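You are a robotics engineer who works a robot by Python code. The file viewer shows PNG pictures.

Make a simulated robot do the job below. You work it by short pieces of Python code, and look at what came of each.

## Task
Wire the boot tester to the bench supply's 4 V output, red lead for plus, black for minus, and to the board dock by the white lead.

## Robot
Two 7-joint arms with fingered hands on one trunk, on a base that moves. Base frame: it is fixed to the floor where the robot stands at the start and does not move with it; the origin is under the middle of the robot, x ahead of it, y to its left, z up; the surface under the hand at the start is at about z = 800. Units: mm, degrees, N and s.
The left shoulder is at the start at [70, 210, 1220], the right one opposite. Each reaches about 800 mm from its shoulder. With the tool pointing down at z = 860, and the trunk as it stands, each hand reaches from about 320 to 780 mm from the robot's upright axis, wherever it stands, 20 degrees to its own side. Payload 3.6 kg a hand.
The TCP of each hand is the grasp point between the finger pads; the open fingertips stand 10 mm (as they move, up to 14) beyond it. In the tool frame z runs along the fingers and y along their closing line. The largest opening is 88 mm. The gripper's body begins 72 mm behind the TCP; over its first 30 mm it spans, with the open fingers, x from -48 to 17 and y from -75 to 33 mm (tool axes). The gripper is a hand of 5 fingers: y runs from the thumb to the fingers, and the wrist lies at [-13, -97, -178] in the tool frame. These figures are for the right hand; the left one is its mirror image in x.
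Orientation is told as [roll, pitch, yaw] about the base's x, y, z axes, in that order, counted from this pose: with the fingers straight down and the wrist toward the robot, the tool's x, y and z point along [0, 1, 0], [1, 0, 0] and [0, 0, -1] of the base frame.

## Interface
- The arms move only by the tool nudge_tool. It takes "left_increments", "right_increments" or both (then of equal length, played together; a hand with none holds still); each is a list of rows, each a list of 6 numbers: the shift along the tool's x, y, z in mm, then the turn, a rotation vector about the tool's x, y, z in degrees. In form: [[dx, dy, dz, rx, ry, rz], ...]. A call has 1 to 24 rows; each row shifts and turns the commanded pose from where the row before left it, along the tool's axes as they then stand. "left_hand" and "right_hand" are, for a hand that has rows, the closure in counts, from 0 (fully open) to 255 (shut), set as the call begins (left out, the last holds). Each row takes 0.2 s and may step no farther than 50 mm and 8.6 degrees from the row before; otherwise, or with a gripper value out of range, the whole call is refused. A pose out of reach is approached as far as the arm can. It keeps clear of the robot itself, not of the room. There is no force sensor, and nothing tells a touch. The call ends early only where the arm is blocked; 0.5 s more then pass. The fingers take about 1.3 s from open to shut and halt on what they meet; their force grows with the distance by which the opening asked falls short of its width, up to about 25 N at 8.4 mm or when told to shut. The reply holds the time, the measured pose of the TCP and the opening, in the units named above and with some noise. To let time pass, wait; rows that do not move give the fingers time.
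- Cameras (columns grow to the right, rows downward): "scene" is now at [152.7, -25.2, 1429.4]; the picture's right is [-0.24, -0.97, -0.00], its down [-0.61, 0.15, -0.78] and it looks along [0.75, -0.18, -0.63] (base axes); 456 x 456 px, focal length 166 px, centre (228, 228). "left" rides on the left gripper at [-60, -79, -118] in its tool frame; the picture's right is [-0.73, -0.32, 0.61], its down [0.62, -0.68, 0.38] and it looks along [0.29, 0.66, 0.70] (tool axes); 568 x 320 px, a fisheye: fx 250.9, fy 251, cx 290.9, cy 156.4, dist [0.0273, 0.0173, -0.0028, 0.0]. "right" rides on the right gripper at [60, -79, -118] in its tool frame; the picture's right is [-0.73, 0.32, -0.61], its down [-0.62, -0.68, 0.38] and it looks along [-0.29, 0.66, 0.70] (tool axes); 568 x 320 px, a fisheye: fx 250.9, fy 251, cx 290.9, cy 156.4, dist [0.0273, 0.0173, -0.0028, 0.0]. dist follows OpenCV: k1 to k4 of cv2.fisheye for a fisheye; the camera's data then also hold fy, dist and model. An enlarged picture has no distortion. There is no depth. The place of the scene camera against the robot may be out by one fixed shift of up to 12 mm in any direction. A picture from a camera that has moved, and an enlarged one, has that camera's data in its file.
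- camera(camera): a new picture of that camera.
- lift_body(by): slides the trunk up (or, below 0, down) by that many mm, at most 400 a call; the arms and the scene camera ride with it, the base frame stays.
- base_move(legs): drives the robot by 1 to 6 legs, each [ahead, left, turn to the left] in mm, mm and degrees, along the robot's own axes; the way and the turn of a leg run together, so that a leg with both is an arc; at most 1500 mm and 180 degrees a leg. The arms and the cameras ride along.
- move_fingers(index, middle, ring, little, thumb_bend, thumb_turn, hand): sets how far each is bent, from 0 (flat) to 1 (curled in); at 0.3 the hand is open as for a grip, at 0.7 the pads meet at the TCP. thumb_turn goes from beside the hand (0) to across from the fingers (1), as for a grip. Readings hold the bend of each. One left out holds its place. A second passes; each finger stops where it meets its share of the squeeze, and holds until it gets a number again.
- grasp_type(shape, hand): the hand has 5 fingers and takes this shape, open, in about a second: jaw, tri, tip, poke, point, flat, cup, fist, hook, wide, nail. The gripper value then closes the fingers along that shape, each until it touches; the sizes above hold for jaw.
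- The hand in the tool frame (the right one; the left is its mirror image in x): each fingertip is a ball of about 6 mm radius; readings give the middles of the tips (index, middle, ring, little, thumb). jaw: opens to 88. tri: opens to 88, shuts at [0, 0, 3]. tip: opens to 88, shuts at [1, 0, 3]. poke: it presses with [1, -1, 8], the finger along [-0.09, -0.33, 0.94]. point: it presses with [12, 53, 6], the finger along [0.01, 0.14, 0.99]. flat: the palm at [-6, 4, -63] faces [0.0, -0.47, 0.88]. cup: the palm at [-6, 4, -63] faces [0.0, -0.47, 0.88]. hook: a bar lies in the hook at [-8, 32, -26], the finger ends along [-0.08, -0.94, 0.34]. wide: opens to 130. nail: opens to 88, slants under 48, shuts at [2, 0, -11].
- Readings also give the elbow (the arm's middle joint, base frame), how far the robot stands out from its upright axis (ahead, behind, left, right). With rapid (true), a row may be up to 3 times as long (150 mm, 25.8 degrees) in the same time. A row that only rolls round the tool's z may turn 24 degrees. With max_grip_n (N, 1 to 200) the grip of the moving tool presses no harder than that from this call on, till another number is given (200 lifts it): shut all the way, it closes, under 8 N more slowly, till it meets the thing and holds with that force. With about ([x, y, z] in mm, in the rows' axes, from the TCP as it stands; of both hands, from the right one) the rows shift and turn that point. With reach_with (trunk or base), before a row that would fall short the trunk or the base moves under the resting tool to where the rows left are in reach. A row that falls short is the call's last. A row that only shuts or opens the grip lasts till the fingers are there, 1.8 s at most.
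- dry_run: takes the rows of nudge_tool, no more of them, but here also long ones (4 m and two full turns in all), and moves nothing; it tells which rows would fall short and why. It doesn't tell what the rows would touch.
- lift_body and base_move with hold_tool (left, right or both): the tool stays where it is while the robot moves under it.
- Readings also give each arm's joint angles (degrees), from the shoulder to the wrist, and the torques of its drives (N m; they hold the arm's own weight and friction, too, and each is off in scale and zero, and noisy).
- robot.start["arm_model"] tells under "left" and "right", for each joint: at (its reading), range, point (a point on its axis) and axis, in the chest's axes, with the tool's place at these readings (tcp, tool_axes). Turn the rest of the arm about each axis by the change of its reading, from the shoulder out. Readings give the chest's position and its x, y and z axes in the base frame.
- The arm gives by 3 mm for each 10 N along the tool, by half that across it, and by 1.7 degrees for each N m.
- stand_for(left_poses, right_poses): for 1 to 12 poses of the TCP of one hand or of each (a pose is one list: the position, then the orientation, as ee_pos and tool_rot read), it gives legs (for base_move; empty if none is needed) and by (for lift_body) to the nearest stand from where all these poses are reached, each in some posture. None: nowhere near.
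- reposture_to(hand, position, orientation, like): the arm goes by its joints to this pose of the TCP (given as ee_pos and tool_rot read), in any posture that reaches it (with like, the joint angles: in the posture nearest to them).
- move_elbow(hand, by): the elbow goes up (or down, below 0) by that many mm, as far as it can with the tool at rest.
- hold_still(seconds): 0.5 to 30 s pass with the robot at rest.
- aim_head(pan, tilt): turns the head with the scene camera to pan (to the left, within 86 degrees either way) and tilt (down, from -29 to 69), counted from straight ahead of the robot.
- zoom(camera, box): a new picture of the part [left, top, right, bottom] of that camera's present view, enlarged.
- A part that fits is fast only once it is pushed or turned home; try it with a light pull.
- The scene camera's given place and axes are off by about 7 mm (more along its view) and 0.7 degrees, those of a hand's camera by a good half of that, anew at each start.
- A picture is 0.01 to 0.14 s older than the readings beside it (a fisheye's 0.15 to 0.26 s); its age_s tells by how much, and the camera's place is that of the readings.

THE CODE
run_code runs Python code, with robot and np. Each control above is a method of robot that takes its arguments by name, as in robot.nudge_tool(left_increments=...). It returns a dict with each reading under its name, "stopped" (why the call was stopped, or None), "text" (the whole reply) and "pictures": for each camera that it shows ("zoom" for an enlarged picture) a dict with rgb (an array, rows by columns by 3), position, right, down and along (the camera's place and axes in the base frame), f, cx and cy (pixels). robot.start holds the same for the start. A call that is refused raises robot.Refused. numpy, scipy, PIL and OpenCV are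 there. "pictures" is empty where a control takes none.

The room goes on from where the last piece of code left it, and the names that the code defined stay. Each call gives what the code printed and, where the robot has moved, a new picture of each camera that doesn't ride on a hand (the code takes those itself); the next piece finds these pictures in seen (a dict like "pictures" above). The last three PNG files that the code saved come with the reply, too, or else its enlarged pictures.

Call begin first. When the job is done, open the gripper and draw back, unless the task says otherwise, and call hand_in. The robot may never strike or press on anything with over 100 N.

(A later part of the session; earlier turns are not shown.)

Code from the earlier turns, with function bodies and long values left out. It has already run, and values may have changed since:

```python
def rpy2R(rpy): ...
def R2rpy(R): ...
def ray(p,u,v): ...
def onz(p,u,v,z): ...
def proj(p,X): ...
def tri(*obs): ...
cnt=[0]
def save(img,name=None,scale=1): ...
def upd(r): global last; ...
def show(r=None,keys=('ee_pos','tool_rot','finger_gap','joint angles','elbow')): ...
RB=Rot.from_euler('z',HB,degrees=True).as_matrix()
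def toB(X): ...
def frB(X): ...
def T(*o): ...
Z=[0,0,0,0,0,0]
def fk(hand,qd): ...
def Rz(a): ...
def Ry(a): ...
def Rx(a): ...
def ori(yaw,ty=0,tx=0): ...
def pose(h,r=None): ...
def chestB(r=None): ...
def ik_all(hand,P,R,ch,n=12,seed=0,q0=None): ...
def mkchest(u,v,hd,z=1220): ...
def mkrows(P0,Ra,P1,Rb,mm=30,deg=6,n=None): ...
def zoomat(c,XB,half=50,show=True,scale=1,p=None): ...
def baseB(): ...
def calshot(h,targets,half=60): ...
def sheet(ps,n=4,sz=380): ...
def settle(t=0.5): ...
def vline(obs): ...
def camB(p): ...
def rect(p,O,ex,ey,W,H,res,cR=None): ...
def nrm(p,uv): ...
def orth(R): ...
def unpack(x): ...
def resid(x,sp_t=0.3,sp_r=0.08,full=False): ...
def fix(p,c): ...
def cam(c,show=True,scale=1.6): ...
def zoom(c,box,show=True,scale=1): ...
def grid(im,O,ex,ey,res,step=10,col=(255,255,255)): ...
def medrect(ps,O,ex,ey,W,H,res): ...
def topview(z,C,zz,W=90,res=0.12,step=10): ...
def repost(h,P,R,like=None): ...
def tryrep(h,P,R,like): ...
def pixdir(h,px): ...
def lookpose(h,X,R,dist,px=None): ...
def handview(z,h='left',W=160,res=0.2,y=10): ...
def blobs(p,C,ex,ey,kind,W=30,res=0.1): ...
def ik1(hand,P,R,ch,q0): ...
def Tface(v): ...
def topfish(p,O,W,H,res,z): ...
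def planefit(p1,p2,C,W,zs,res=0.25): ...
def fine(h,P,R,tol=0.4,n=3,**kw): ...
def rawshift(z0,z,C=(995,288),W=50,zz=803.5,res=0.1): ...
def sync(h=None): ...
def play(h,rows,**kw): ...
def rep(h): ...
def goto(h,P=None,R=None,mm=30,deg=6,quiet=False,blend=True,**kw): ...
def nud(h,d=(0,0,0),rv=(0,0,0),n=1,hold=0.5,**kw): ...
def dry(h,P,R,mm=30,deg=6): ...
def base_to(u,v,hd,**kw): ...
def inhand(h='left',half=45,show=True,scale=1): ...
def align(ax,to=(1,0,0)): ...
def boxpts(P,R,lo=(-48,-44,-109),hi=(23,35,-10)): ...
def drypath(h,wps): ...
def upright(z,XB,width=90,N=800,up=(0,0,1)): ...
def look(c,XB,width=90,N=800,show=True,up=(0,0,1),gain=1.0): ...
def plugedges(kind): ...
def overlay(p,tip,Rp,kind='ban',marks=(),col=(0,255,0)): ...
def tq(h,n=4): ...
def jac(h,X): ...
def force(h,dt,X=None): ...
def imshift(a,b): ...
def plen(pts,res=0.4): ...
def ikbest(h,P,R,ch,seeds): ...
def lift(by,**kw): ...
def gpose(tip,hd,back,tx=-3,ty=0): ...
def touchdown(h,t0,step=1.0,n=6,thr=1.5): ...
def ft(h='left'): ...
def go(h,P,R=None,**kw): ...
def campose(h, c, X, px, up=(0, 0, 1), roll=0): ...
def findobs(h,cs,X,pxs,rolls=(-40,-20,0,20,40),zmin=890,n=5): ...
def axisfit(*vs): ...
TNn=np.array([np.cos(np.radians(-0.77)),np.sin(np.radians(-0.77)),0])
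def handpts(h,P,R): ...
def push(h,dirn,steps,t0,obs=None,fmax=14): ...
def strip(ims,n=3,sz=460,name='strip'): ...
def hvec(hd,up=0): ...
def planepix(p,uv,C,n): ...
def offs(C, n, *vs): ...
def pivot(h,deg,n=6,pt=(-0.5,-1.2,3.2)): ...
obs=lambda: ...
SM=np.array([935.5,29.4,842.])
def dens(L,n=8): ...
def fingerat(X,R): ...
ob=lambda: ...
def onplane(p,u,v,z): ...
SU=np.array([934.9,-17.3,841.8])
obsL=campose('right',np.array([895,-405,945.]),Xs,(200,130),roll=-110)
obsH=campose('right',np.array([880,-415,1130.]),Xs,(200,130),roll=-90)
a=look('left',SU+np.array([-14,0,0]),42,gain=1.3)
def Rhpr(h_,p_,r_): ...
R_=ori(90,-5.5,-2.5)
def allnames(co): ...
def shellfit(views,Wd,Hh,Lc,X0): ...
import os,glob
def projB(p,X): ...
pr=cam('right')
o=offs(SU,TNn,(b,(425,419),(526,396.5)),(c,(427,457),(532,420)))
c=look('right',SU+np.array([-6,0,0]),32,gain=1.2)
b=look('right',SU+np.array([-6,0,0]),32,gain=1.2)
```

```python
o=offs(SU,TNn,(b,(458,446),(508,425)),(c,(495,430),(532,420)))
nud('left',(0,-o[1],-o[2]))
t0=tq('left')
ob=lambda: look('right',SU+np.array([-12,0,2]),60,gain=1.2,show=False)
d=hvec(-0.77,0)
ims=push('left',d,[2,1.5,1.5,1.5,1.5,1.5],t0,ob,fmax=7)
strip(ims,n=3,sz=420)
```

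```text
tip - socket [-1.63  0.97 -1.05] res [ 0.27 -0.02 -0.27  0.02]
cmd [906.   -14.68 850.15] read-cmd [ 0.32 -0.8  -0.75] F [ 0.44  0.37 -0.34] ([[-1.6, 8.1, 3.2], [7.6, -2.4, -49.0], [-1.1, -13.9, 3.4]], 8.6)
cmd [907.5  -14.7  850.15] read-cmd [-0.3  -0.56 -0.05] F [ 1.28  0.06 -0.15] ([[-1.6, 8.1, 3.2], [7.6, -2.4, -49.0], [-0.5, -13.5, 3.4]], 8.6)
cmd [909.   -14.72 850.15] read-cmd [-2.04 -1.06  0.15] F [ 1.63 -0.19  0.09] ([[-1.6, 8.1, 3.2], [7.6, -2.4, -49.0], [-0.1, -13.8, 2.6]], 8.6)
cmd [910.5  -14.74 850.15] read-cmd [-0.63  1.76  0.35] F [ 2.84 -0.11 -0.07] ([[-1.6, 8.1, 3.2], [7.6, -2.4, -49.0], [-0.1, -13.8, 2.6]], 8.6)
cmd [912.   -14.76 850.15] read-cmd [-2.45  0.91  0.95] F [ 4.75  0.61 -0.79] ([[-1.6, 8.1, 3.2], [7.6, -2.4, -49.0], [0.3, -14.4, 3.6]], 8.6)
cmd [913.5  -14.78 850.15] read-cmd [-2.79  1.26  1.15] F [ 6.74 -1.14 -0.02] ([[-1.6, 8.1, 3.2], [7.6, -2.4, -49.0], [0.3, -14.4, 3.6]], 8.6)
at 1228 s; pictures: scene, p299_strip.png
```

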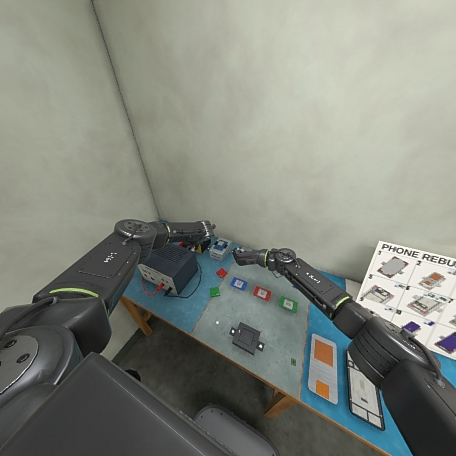

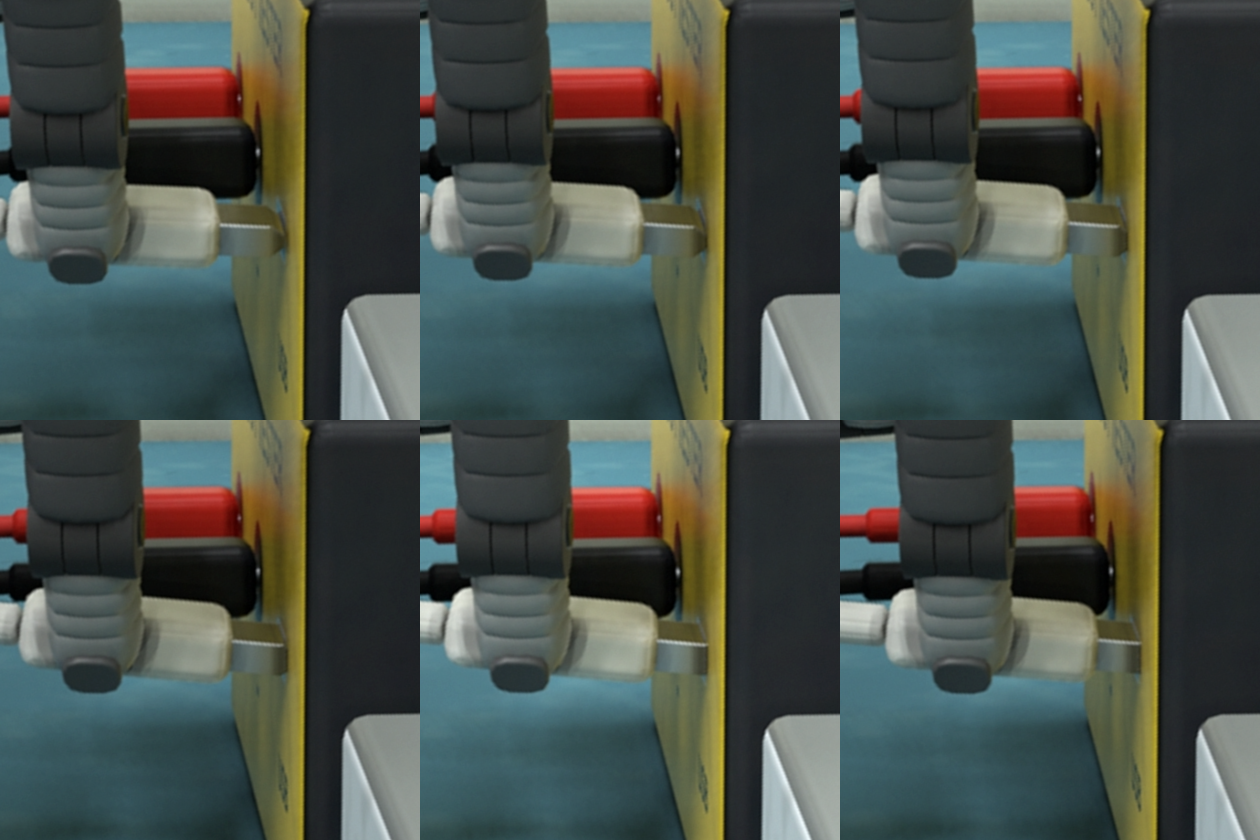

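```python
ims=push('left',np.array([0,0,-1.]),[1.0,1.0],t0,ob,fmax=12)
ims+=push('left',d,[1.5,1.5,1.5,1.5],t0,ob,fmax=12)
strip(ims,n=3,sz=420)
```

```text
cmd [913.5  -14.78 849.15] read-cmd [-2.37  0.99 -0.85] F [ 6.71 -0.85 -0.59] ([[-1.6, 8.1, 3.2], [7.6, -2.4, -49.0], [0.3, -14.4, 3.6]], 8.6)
cmd [913.5  -14.78 848.15] read-cmd [-2.55  0.6   0.15] F [ 7.1  -0.22 -0.49] ([[-1.6, 8.1, 3.2], [7.6, -2.4, -49.0], [-0.6, -14.1, 2.8]], 8.6)
cmd [915.   -14.8  848.15] read-cmd [-2.92  1.04  1.55] F [ 8.91  0.42 -1.5 ] ([[-1.6, 8.1, 3.2], [7.6, -2.4, -49.0], [-0.6, -14.1, 2.8]], 8.6)
cmd [916.5  -14.82 848.15] read-cmd [-3.07 -0.56  1.75] F [10.54  0.19 -2.02] ([[-1.6, 8.1, 3.2], [7.6, -2.4, -49.0], [0.5, -14.1, 3.9]], 8.6)
cmd [918.   -14.84 848.15] read-cmd [-3.91  0.55  0.25] F [ 7.37  0.49 -0.7 ] ([[-1.6, 8.1, 3.2], [7.6, -2.4, -49.0], [-1.2, -13.8, 3.0]], 8.6)
cmd [919.5  -14.86 848.15] read-cmd [-3.08  0.91 -0.45] F [ 8.59  0.34 -1.02] ([[-1.6, 8.1, 3.2], [7.6, -2.4, -49.0], [-0.2, -13.8, 3.0]], 8.6)
at 1237 s; pictures: scene, p300_strip.png
```

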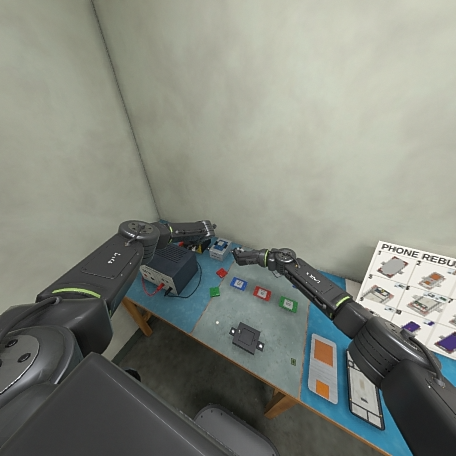

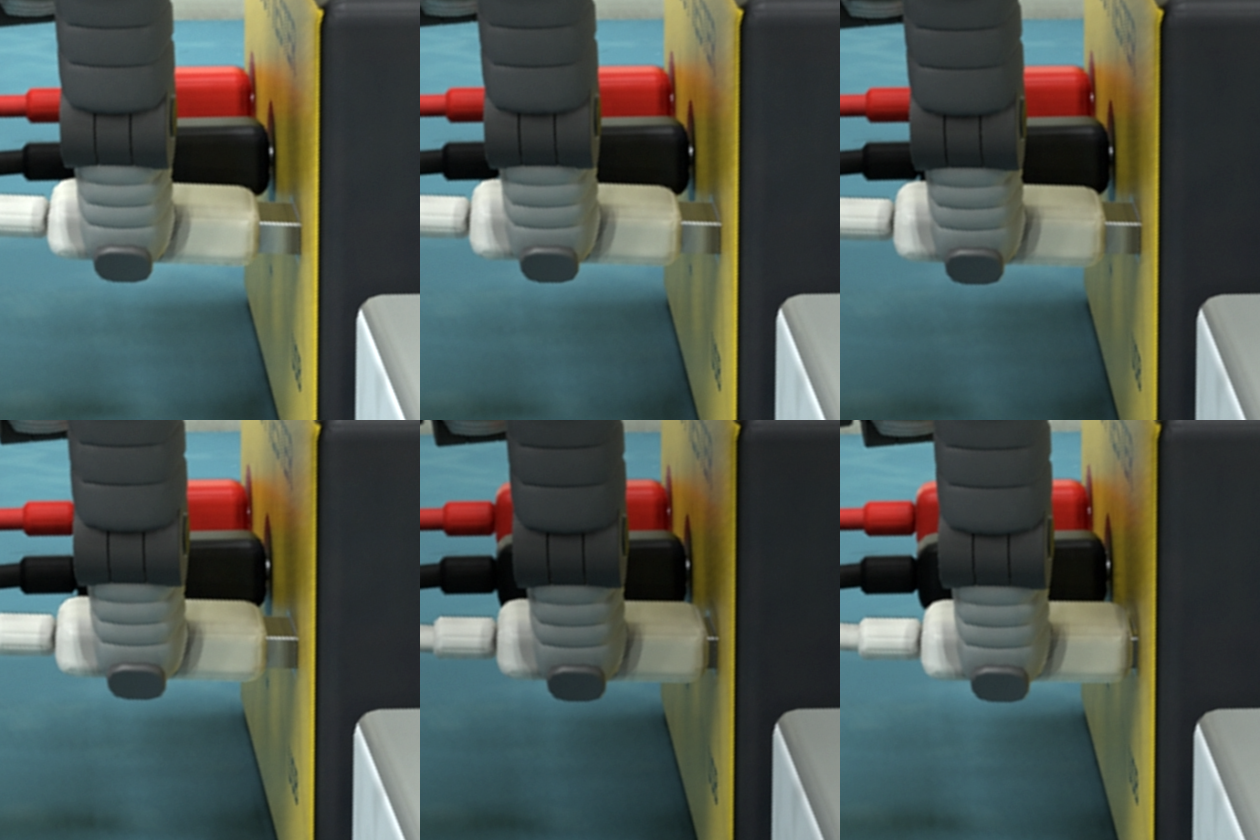

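```python
ob=lambda: look('right',SU+np.array([-8,0,0]),40,gain=1.2,show=False)
ims=push('left',d,[1.5,1.5,1.5,1.2],t0,ob,fmax=13.5)
strip(ims,n=2,sz=500)
```

```text
cmd [921.   -14.88 848.15] read-cmd [-2.79  0.43 -0.45] F [11.8   0.22 -0.83] ([[-1.6, 8.1, 3.2], [7.6, -2.4, -49.0], [1.0, -14.0, 2.5]], 8.6)
cmd [922.5  -14.9  848.15] read-cmd [-5.13  0.99  0.05] F [13.76  1.31 -0.44] ([[-1.6, 8.1, 3.2], [7.6, -2.4, -49.0], [1.4, -13.8, 1.9]], 8.5)
at 1240 s; pictures: scene, p301_strip.png
```

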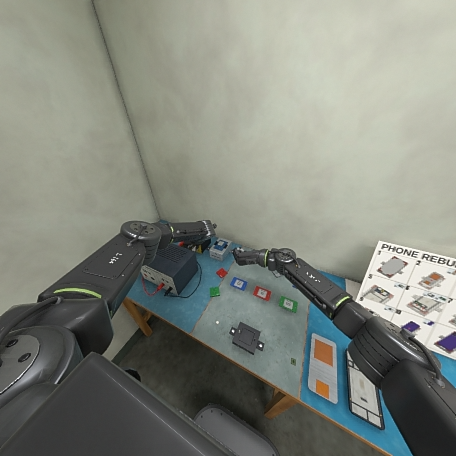

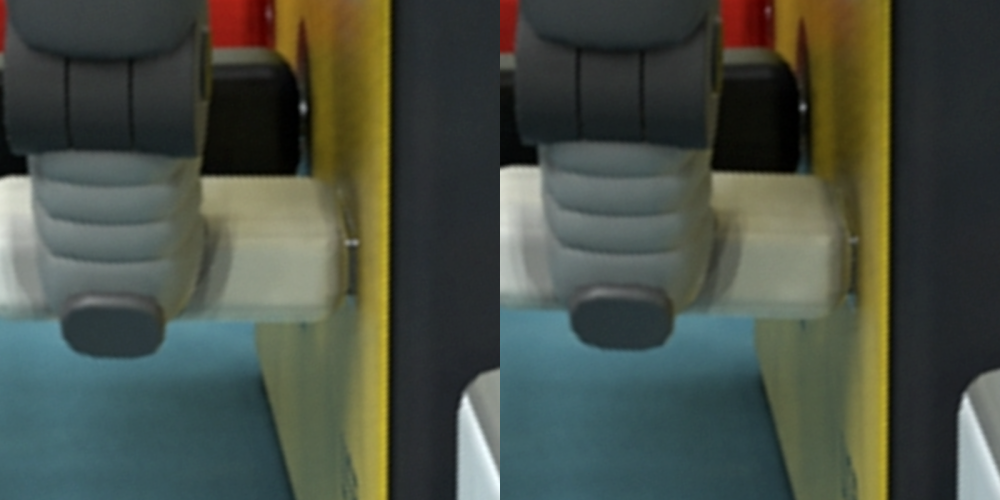

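```python
ims=push('left',d+np.array([0,0,-0.25]),[1.5],t0,ob,fmax=18)
ims+=push('left',-d,[5,3,1.5,1.2,1.0],t0,ob,fmax=18)
strip(ims,n=3,sz=420)
```

```text
cmd [924.   -14.92 847.78] read-cmd [-4.75 -0.32  1.52] F [14.92  2.03 -0.18] ([[-1.6, 8.1, 3.2], [7.6, -2.4, -49.0], [-0.6, -14.5, 3.1]], 8.9)
cmd [919.   -14.85 847.78] read-cmd [-2.6  -0.17  0.32] F [ 6.38 -0.57 -0.86] ([[-1.6, 8.1, 3.2], [7.6, -2.4, -49.0], [-1.9, -14.4, 2.8]], 8.9)
cmd [916.   -14.81 847.78] read-cmd [ 0.17 -1.04 -0.38] F [ 0.88 -0.48 -0.39] ([[-1.6, 8.1, 3.2], [7.6, -2.4, -49.0], [-1.9, -14.4, 2.8]], 9.0)
cmd [914.5  -14.79 847.78] read-cmd [ 1.08 -0.32  0.22] F [-2.55  0.07  0.34] ([[-1.6, 8.1, 3.2], [7.6, -2.4, -49.0], [-1.9, -14.4, 2.8]], 8.9)
cmd [913.3  -14.78 847.78] read-cmd [ 0.8  -1.53 -0.68] F [-5.13  0.77 -0.85] ([[-1.6, 8.1, 3.2], [7.6, -2.4, -49.0], [-2.4, -15.1, 2.7]], 9.2)
cmd [912.3  -14.76 847.78] read-cmd [ 1.76 -1.45 -0.38] F [-7.32  0.3  -0.11] ([[-1.6, 8.1, 3.2], [7.6, -2.4, -49.0], [-2.0, -13.9, 3.4]], 9.2)
at 1251 s; pictures: scene, p302_strip.png
```

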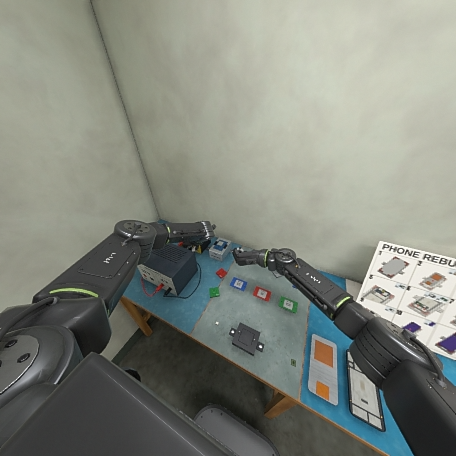

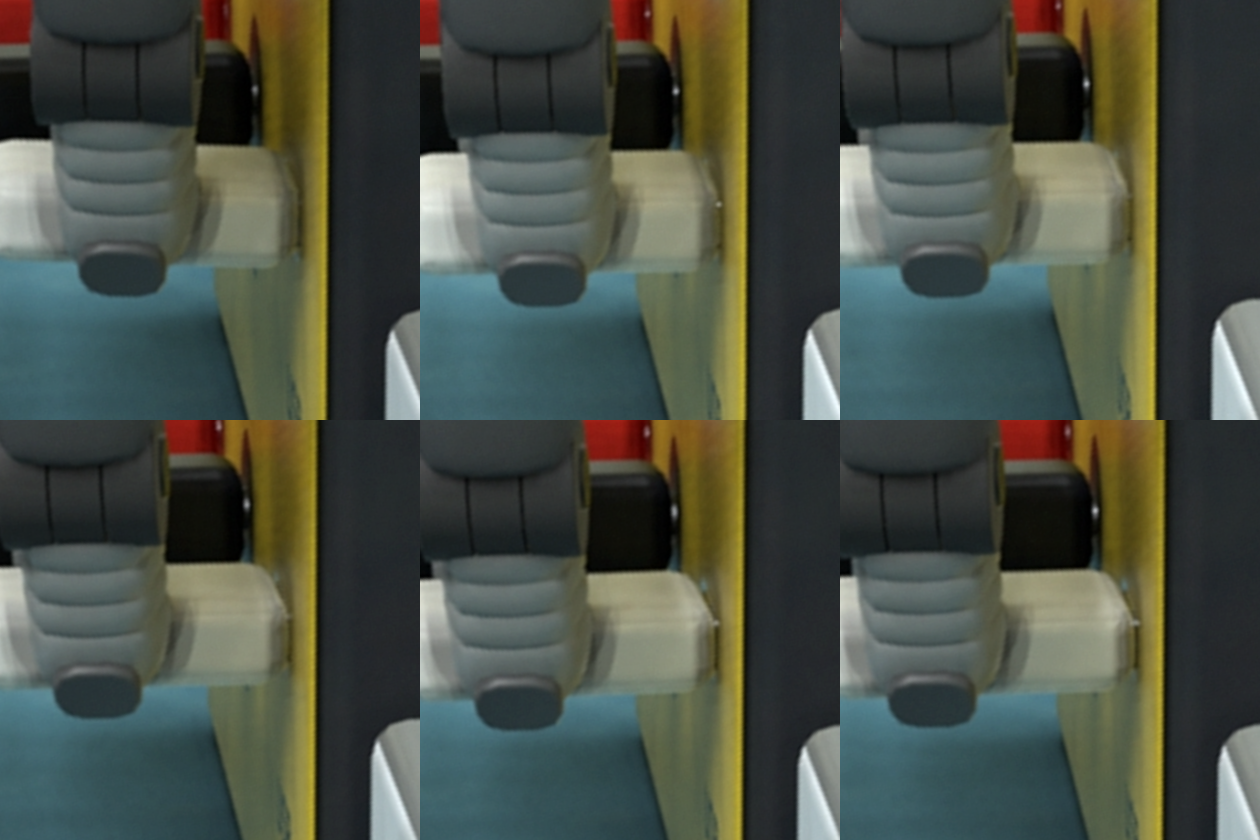

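```python
ims=push('left',d,[4,3,2,1.5,1.2],t0,ob,fmax=16)
ims+=push('left',-d,[4,3.5],t0,ob,fmax=20)
strip(ims,n=4,sz=330)
```

```text
cmd [916.3  -14.82 847.78] read-cmd [ 0.26 -0.36 -0.38] F [-0.31 -1.46 -0.98] ([[-1.6, 8.1, 3.2], [7.6, -2.4, -49.0], [0.6, -14.3, 2.8]], 9.1)
cmd [919.3  -14.86 847.78] read-cmd [-2.05 -0.17 -0.48] F [ 4.62 -1.14 -1.41] ([[-1.6, 8.1, 3.2], [7.6, -2.4, -49.0], [0.3, -14.1, 2.6]], 9.0)
cmd [921.3  -14.88 847.78] read-cmd [-2.48  0.23 -0.08] F [ 9.69 -0.71 -1.15] ([[-1.6, 8.1, 3.2], [7.6, -2.4, -49.0], [0.0, -14.1, 1.6]], 9.2)
cmd [922.8  -14.9  847.78] read-cmd [-4.34  0.65  1.02] F [12.93  0.94 -1.07] ([[-1.6, 8.1, 3.2], [7.6, -2.4, -49.0], [0.0, -14.1, 1.6]], 9.2)
cmd [924.   -14.92 847.78] read-cmd [-4.06 -0.17  0.22] F [14.48  1.38 -1.06] ([[-1.6, 8.1, 3.2], [7.6, -2.4, -49.0], [0.0, -14.1, 1.6]], 9.1)
cmd [920.   -14.87 847.78] read-cmd [-2.59 -1.17  0.12] F [ 7.77 -0.77 -0.23] ([[-1.6, 8.1, 3.2], [7.6, -2.4, -49.0], [-1.4, -13.8, 2.3]], 9.1)
cmd [916.5  -14.82 847.78] read-cmd [ 0.92 -1.53 -0.08] F [ 1.39 -0.09  0.65] ([[-1.6, 8.1, 3.2], [7.6, -2.4, -49.0], [-2.5, -14.4, 3.1]], 9.2)
at 1263 s; pictures: scene, p303_strip.png
```

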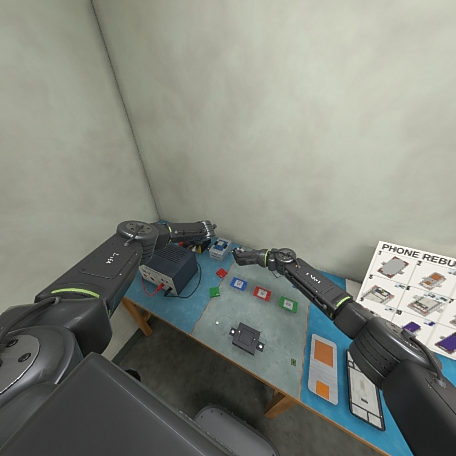

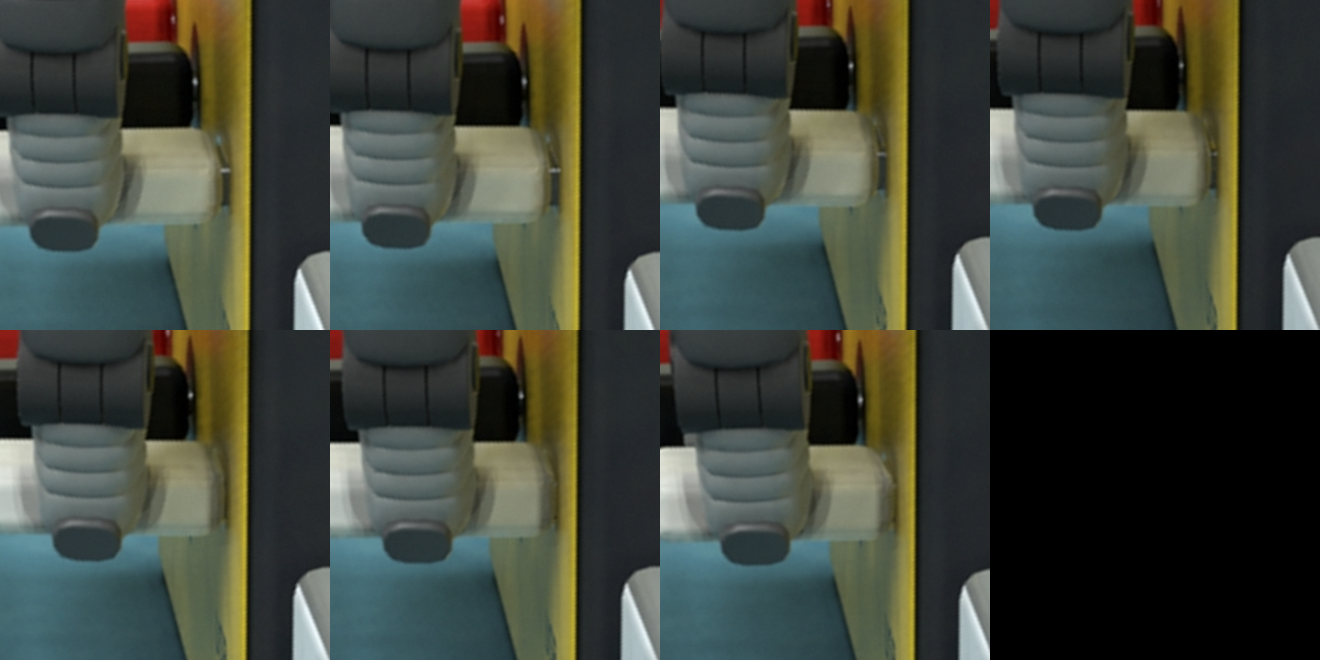

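```python
play('left',[Z]*4,left_hand=178)
settle(0.6); print(ft())
go('left',np.array([912,-15,880.]),R_,mm=8)
play('left',[Z]*2,left_hand=190)
go('left',np.array([912,30,880.]),R_,mm=10)
Pc,Rc=campose('right',np.array([925,-330,1080.]),np.array([925,30,842.]),(200,130),roll=-95)
print(Pc,dry('right',Pc,Rc))
settle(0.5)
b=look('right',np.array([925,20,842.]),60,gain=1.3)
```

```text
([[-0.3, 20.2, 3.7], [8.2, -4.0, -40.3], [0.8, -20.2, 1.9]], 25.6)
left cmd [912. -15. 880.] read-cmd [-0.21 -0.57  1.4 ] rot [ 0.11 -0.29 -0.15] q [  82.   42. -112.   61.   58.  -76.  125.] elb [ 621.  -66. 1182.] gap 25.6
left cmd [912.  30. 880.] read-cmd [-0.49  0.02  0.1 ] rot [ 0.21 -0.09  0.06] q [  80.   43. -112.   54.   59.  -71.  119.] elb [ 619.  -61. 1182.] gap 23.4
[ 925.97 -177.22 1059.43] right hand would fall short: row 5 (row 5: joint 2 at its end (1 is at the shoulder); short by 24.0 mm and 5.0 degrees; no clear posture reaches the last pose from here; it does with the base 100.0 mm ahead and 0.0 to the left; with reach_with the robot looks for a place from which the rows are in reach)
at 1269 s; pictures: scene, p304_uright.png
```

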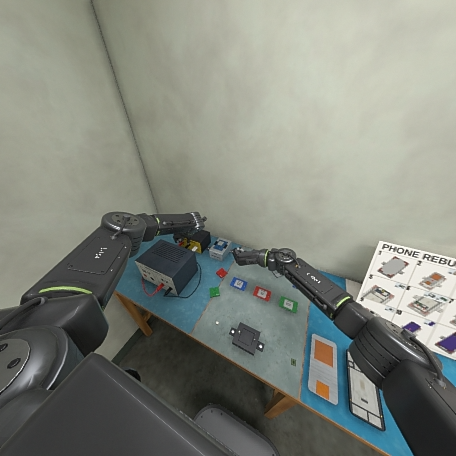

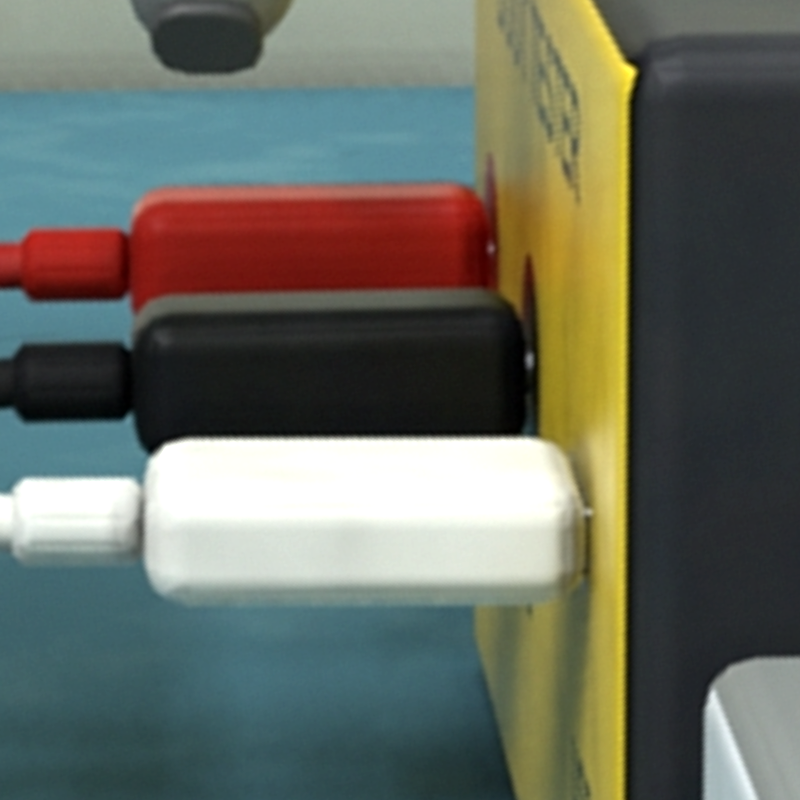

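```python
Rb=ori(89.2,-5,-3)
go('left',np.array([913.5,31,846.]),Rb,mm=6)
settle(0.5)
t0=tq('left')
play('left',[Z]*5,left_hand=255,max_grip_n=22)
settle(0.5); print(ft(), force('left',tq('left')-t0))
ob=lambda: look('right',SM+np.array([-6,0,0]),28,gain=1.6,show=False)
ims=[ob()['rgb']]
ims+=push('left',d,[4,3,2,1.5,1.5],t0,ob,fmax=18.5)
strip(ims,n=3,sz=420)
```

```text
left cmd [913.5  31.  846. ] read-cmd [-0.83  1.05 -0.1 ] rot [ 0.01 -0.39  0.02] q [  76.   40. -111.   47.   58.  -67.  118.] elb [ 621.  -79. 1160.] gap 23.4
([[-0.9, 6.9, 3.2], [8.7, -2.4, -48.3], [0.0, -11.1, 2.4]], 5.0) [ 0.92 -1.65  0.95]
cmd [917.17  31.37 845.96] read-cmd [-1.72 -1.59 -1.06] F [ 7.73 -1.57  1.59] ([[-0.5, 7.8, 3.3], [8.7, -2.4, -48.3], [1.1, -10.1, 2.1]], 5.0)
cmd [920.17  31.33 845.96] read-cmd [-4.38  0.4   0.54] F [12.9   0.16  1.64] ([[-0.5, 7.8, 3.3], [8.7, -2.4, -48.3], [1.1, -10.1, 2.1]], 4.6)
cmd [922.17  31.3  845.96] read-cmd [-4.48  0.18 -0.56] F [17.11 -0.7   2.28] ([[-0.5, 7.8, 3.3], [8.7, -2.4, -48.3], [1.7, -10.3, 1.2]], 4.6)
cmd [923.67  31.28 845.96] read-cmd [-3.13  1.15  0.74] F [13.52 -0.91  3.37] ([[-0.5, 7.8, 3.3], [8.7, -2.4, -48.3], [4.4, -10.5, 2.2]], 4.3)
cmd [925.17  31.26 845.96] read-cmd [-4.5   1.11  0.74] F [16.07 -0.6   1.94] ([[-0.5, 7.8, 3.3], [8.7, -2.4, -48.3], [3.7, -10.2, 1.3]], 4.3)
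at 1287 s; pictures: scene, p305_strip.png
```

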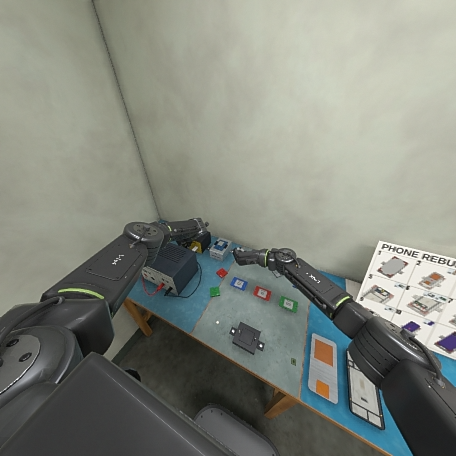

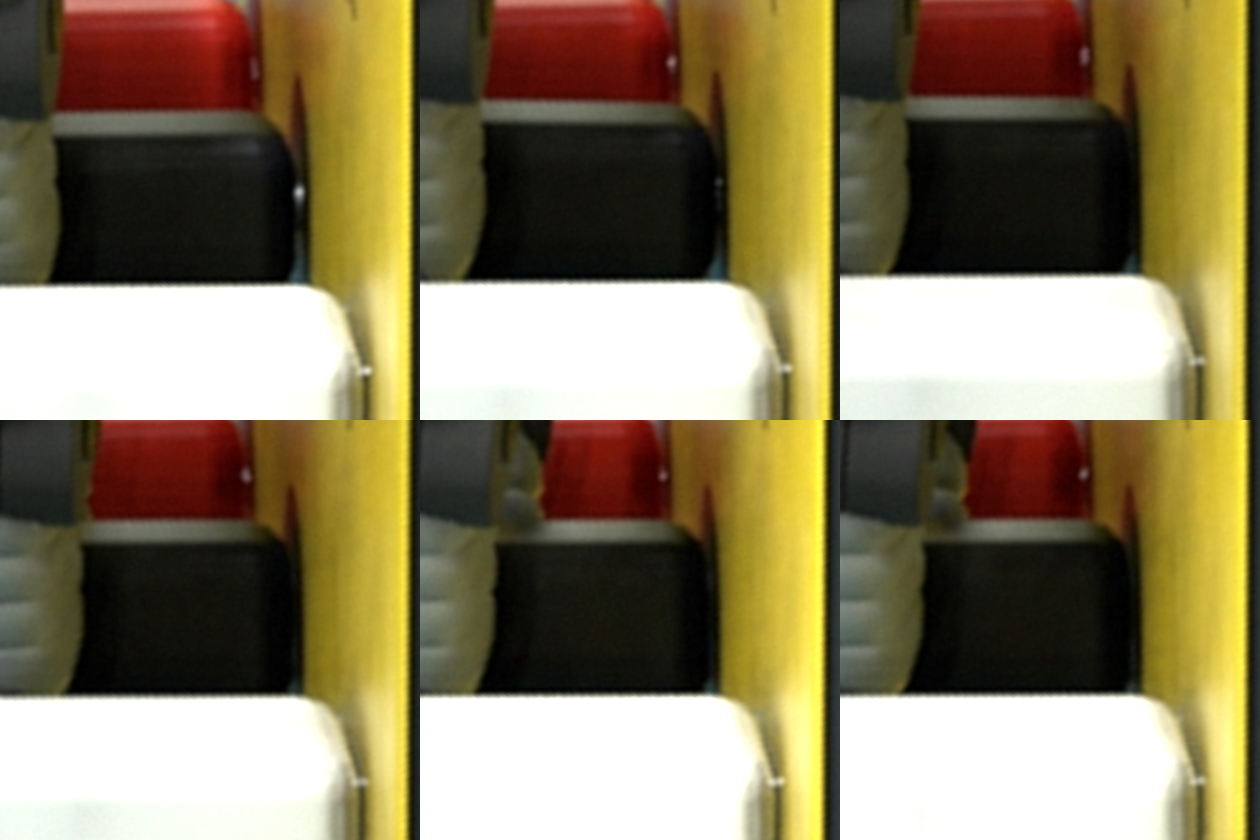

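```python
push('left',-d,[4,3],t0,None,fmax=30)
play('left',[Z]*4,left_hand=190,max_grip_n=16)
settle(0.6); print(ft())
go('left',np.array([908,31,885.]),Rb,mm=8)
b=look('right',np.array([925,20,842.]),60,gain=1.1)
Pr,Rr=pose('right')
go('right',Pr+np.array([-100,-120,70]),Rr,mm=25)
go('left',np.array([900,60,985.]),ori(75,-5,-6),mm=20)
base_to(300,-290,0); sync('left'); sync('right')
go('left',np.array([790,235,935.]),ori(70,-3,-4),mm=20)
settle(0.6)
a=look('left',np.array([815,165,815.]),200,gain=1.2,up=(1,0,0))
z=zoomat('scene',np.array([790,170,830.]),45)
```

```text
cmd [921.17  31.31 845.96] read-cmd [-2.2  -0.11 -1.86] F [ 9.34 -1.66  1.95] ([[-0.5, 7.8, 3.3], [8.7, -2.4, -48.3], [2.6, -9.6, 2.2]], 4.3)
cmd [918.17  31.35 845.96] read-cmd [-0.89 -0.78 -1.26] F [ 5.85 -1.95  0.89] ([[-0.5, 7.8, 3.3], [8.7, -2.4, -48.3], [2.2, -10.5, 2.1]], 4.3)
([[0.1, 17.5, 3.3], [6.9, -2.8, -39.8], [0.1, -17.2, 3.0]], 21.9)
left cmd [908.  31. 885.] read-cmd [ 0.45 -3.08  0.6 ] rot [ 0.11 -0.09 -0.37] q [  81.   44. -112.   56.   58.  -72.  119.] elb [ 613.  -59. 1187.] gap 21.9
right cmd [ 790.74 -372.23 1041.4 ] read-cmd [-1.27 -0.92 -0.3 ] rot [-0.06 -0.08 -0.2 ] q [ 66.  36. -86. 105. -45.  20.   5.] elb [ 623. -829. 1127.] gap 0.2
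left cmd [900.  60. 985.] read-cmd [-1.6  -0.61 -0.4 ] rot [0.15 0.09 0.19] q [  94.   58. -113.   74.   52.  -73.  106.] elb [ 563.   -9. 1240.] gap 21.9
base (array([ 299.64, -296.01]), 0.1999999999999993) L [887.78 228.26 984.2 ] R [ 778.7  -204.12 1039.2 ] [626.0, 267.0, 558.0, 427.0]
left cmd [790. 235. 935.] read-cmd [0.42 2.66 1.  ] rot [ 0.23  0.03 -0.4 ] q [  91.   76. -114.   96.   43.  -71.  108.] elb [ 472.  207. 1223.] gap 21.9
at 1304 s; pictures: scene, p306_uright.png, p307_uleft.png, p308_zscene.png
```

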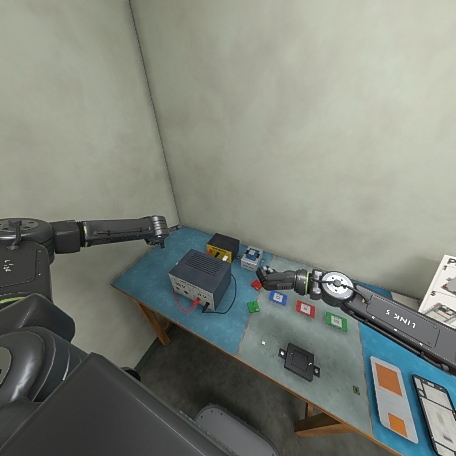

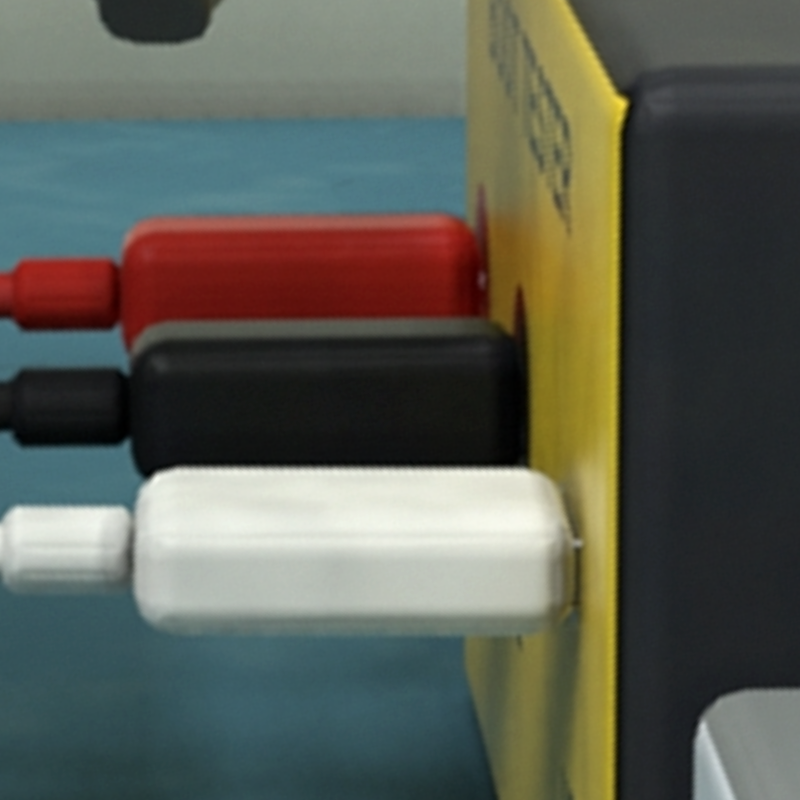

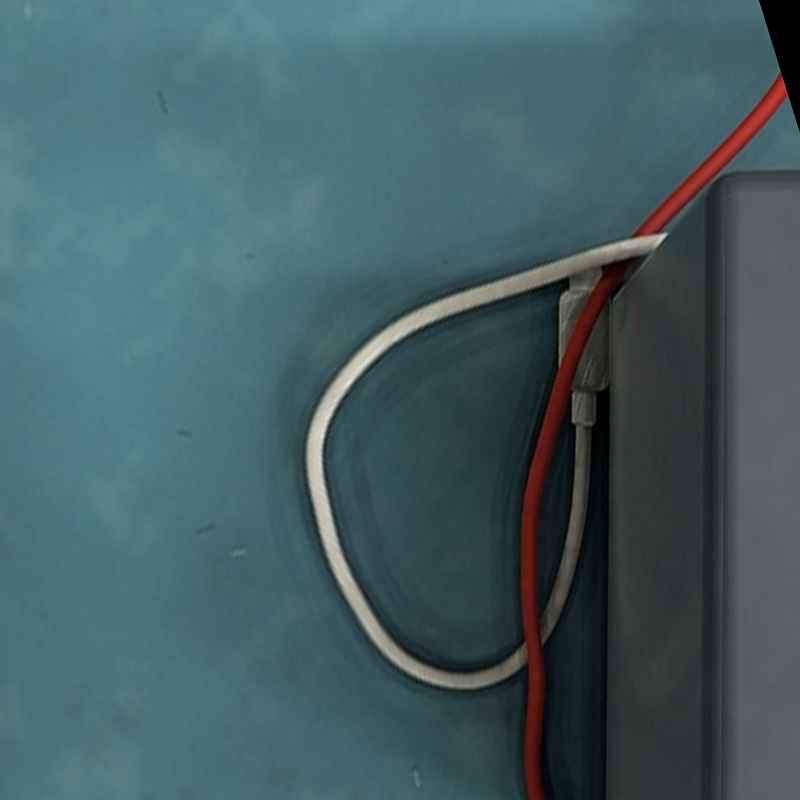

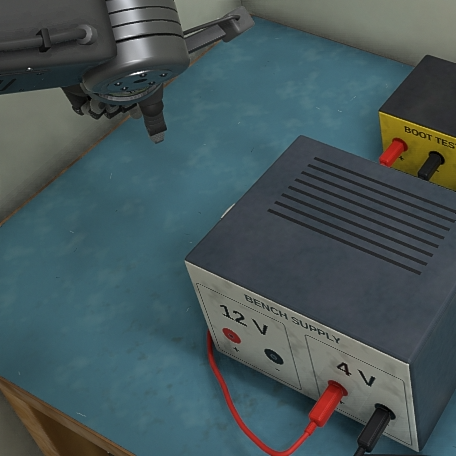

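```python
go('left',np.array([730,300,905.]),ori(30,-15,-4),mm=20)
settle(0.6)
a2=look('left',np.array([795,150,820.]),170,gain=1.4,up=(0,0,1))
```

```text
left cmd [730. 300. 905.] read-cmd [-0.72  0.11 -0.5 ] rot [ 0.15 -0.18 -0.03] q [  82.   95. -114.   87.   82.  -15.   36.] elb [ 365.  221. 1223.] gap 21.9
at 1306 s; pictures: scene, p309_uleft.png
```

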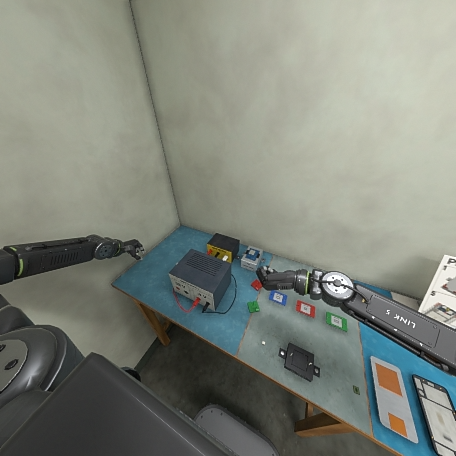

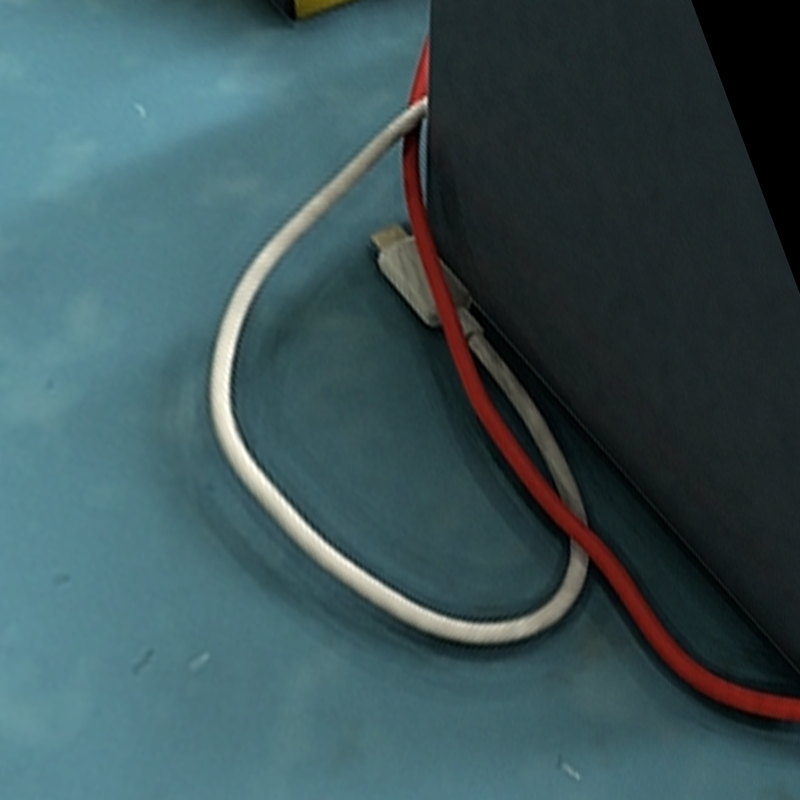

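```python
def cordtri(p1,L1,p2,L2):
    D2=dens(L2,10); out=[]; j0=0
    for i,pa in enumerate(L1):
        jc=int(i/(len(L1)-1)*(len(D2)-1)); cand=range(max(0,jc-22),min(len(D2),jc+22))
        best=min([(sum(T((p1,*pa),(p2,*D2[k]))[1]),k) for k in cand])
        Xc=T((p1,*pa),(p2,*D2[best[1]]))[0]; out.append(Xc); print(pa,np.round(D2[best[1]]),np.round(Xc),round(best[0],1))
    return out
W1=[(660,241),(570,265),(480,295),(400,330),(340,385),(317,450),(330,545),(365,618),(410,668),(465,682),(525,658),(565,575),(584,480),(584,425)]
W2=[(425,107),(370,155),(310,215),(255,275),(227,340),(222,410),(262,490),(330,560),(410,612),(490,633),(565,600),(578,520),(530,415),(478,342)]
_=cordtri(a,W1,a2,W2)
print('red')
R1=[(720,160),(640,240),(590,315),(550,420),(532,520),(533,650),(536,730),(535,795)]
R2_=[(428,50),(411,150),(425,240),(455,340),(490,420),(585,535),(640,610),(690,675),(790,710)]
_=cordtri(a,R1,a2,R2_)
print(T((a,585,420),(a2,476,338)))
```

```text
(660, 241) [425. 107.] [849. 106. 840.] 2.0
(570, 265) [376. 150.] [844. 125. 840.] 0.2
(480, 295) [316. 209.] [838. 144. 838.] 0.4
(400, 330) [260. 269.] [830. 162. 836.] 0.4
(340, 385) [230. 334.] [818. 176. 837.] 0.0
(317, 450) [252. 282.] [804. 176. 866.] 0.0
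(330, 545) [310. 539.] [779. 182. 816.] 0.2
(365, 618) [394. 602.] [760. 174. 811.] 0.2
(410, 668) [482. 631.] [746. 163. 808.] 0.6
(465, 682) [542. 610.] [744. 149. 807.] 0.4
(525, 658) [578. 520.] [752. 135. 816.] 0.8
(565, 575) [568. 584.] [763. 121. 756.] 0.0
(584, 480) [514. 393.] [794. 118. 799.] 0.2
(584, 425) [483. 349.] [808. 118. 801.] 1.2
red
(720, 160) [428.  50.] [867.  93. 839.] 2.2
(640, 240) [418. 110.] [849. 110. 841.] 0.0
(590, 315) [418. 195.] [834. 120. 832.] 0.0
(550, 420) [443. 300.] [810. 128. 824.] 0.4
(532, 520) [490. 420.] [785. 133. 811.] 0.6
(533, 650) [585. 535.] [752. 132. 808.] 0.0
(536, 730) [650. 623.] [731. 131. 803.] 0.4
(535, 795) [700. 678.] [715. 132. 806.] 0.8
(array([809.98, 118.57, 803.74]), [0.1, 0.1])
at 1306 s; pictures: none, as the robot has not moved
```

```python
R_=ori(25,-25,-3)
Pe=np.array([832,159,826.])
print({k:np.round(v).tolist() for k,v in handpts('left',Pe,R_).items()})
play('left',[Z]*2,left_hand=178)
go('left',np.array([815,200,900.]),R_,mm=15)
go('left',Pe-35*R_[:,2],R_,mm=10)
settle(0.5)
a=look('left',Pe+np.array([0,0,8]),120,gain=1.4,show=False)
go('left',Pe,R_,mm=6)
settle(0.5)
a2=look('left',Pe+np.array([0,0,8]),120,gain=1.4,show=False)
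strip([a['rgb'],a2['rgb']],n=2,sz=600)
```

```text
{'ringPIP': [823.0, 199.0, 834.0], 'litPIP': [815.0, 211.0, 839.0], 'litMCP': [811.0, 230.0, 872.0], 'idxDIP': [859.0, 160.0, 840.0], 'idxPIP': [863.0, 171.0, 859.0], 'idxMCP': [842.0, 177.0, 897.0], 'thbase': [785.0, 145.0, 892.0], 'cam': [758.0, 117.0, 954.0]}
left cmd [815. 200. 900.] read-cmd [-0.82  0.1  -0.6 ] rot [-0.12  0.08  0.03] q [  80.   81. -113.   85.   86.  -10.   43.] elb [ 437.  216. 1213.] gap 25.0
left cmd [824.1  171.61 857.68] read-cmd [ 1.34 -1.04 -0.28] rot [-0.12  0.08  0.03] q [  66.   76. -104.   84.   55.   -9.   74.] elb [ 459.  210. 1186.] gap 25.0
left cmd [832. 159. 826.] read-cmd [-0.85  1.43  0.6 ] rot [-0.12  0.08  0.03] q [ 55.  72. -94.  80.  44.  -8.  82.] elb [ 466.  199. 1159.] gap 25.0
at 1313 s; pictures: scene, p310_strip.png
```

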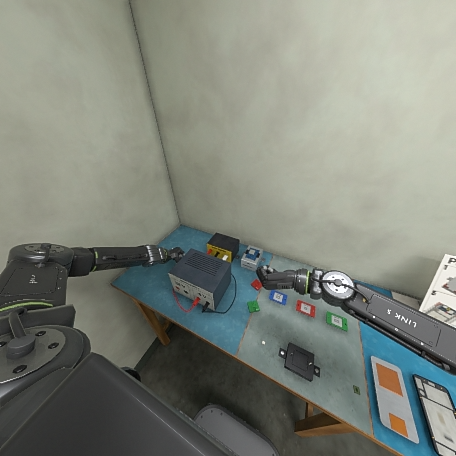

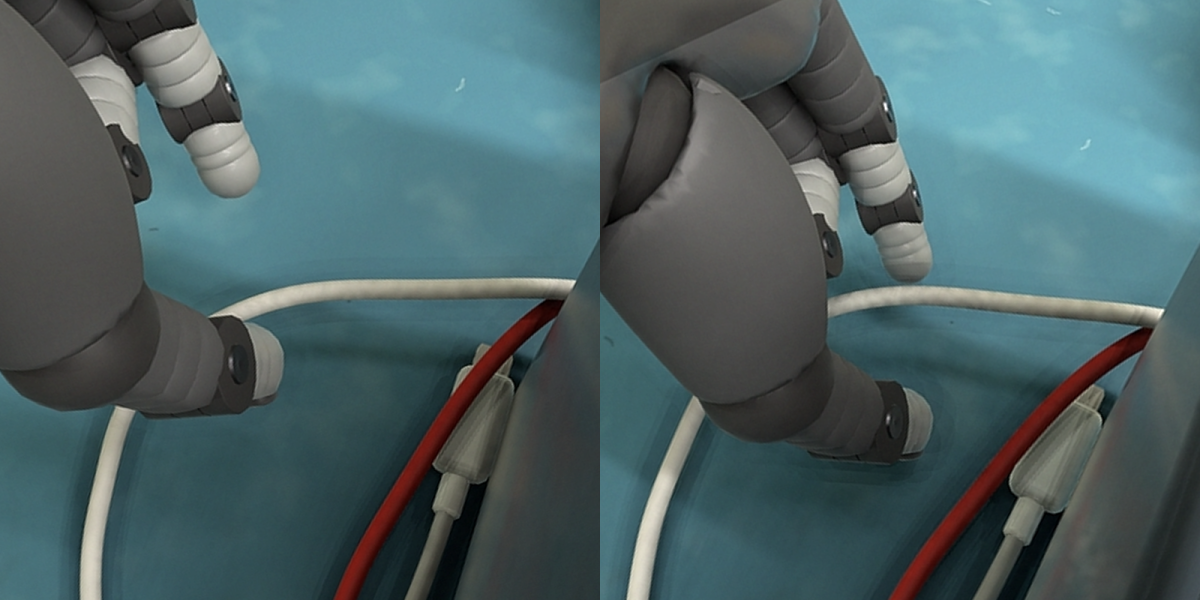

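```python
go('left',Pe+np.array([0,0,-3]),R_,mm=3)
play('left',[Z]*6,left_hand=255,max_grip_n=6)
settle(0.5); print(ft())
a=look('left',Pe+np.array([0,0,5]),120,gain=1.4,show=False)
t0=tq('left')
R2=ori(35,-15,-3)
go('left',np.array([815,222,826.]),R2,mm=5,deg=2)
settle(0.5); print(ft(),force('left',tq('left')-t0))
a2=look('left',np.array([810,175,815.]),190,gain=1.4,show=False,up=(1,0,0))
strip([a['rgb'],a2['rgb']],n=2,sz=600)
```

```text
left cmd [832. 159. 823.] read-cmd [-0.34  0.35 -0.3 ] rot [-0.12  0.08  0.03] q [ 54.  71. -93.  79.  43.  -8.  83.] elb [ 466.  194. 1154.] gap 25.0
([[-1.2, 3.2, 4.3], [7.2, -2.0, -47.7], [1.6, -2.8, 3.1]], 0.2)
left cmd [815. 222. 826.] read-cmd [ 0.83  0.82 -0.7 ] rot [-0.14 -0.11 -0.09] q [ 52.  74. -88.  79.  37. -21.  87.] elb [ 457.  202. 1163.] gap 0.2
([[-3.0, 3.3, 3.3], [7.2, -2.0, -47.7], [1.6, -2.8, 3.1]], 0.2) [-0.09  0.87  0.24]
Traceback (most recent call last):
  File "code216", line 10, in <module>
    a2=look('left',np.array([810,175,815.]),190,gain=1.4,show=False,up=(1,0,0))
  File "code46", line 13, in look
    u=upright(zoomat(c,XB,half,False,p=p),XB,width,N,up)
              ~~~~~~^^^^^^^^^^^^^^^^^^^^^
  File "code9", line 30, in zoomat
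    z=zoom(c,[round(u-half),round(v-half),round(u+half),round(v+half)],show,scale); z['cam']=c
  File "code17", line 17, in zoom
    p=fix(robot.zoom(camera=c,box=[int(b) for b in box])['pictures']['zoom'],c)
          ~~~~~~~~~~^^^^^^^^^^^^^^^^^^^^^^^^^^^^^^^^^^^^
Refused: -90 is not a number from 0 to 320
at 1326 s; pictures: scene, 2751_zoom.png
```

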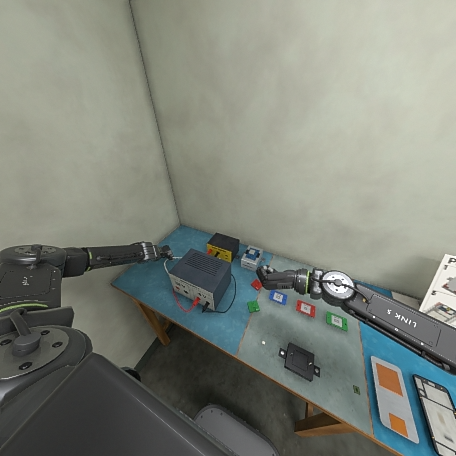

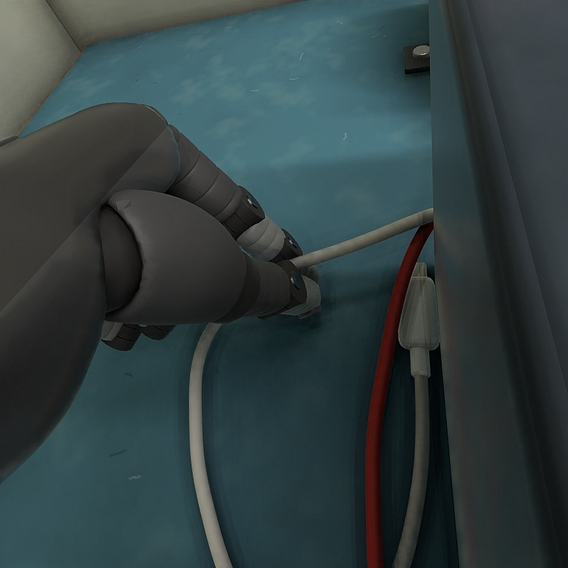

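```python
pl=cam('left'); save(pl['rgb'],'l',2)
```

```text
at 1326 s; pictures: p311_left.png, p312_l.png
```

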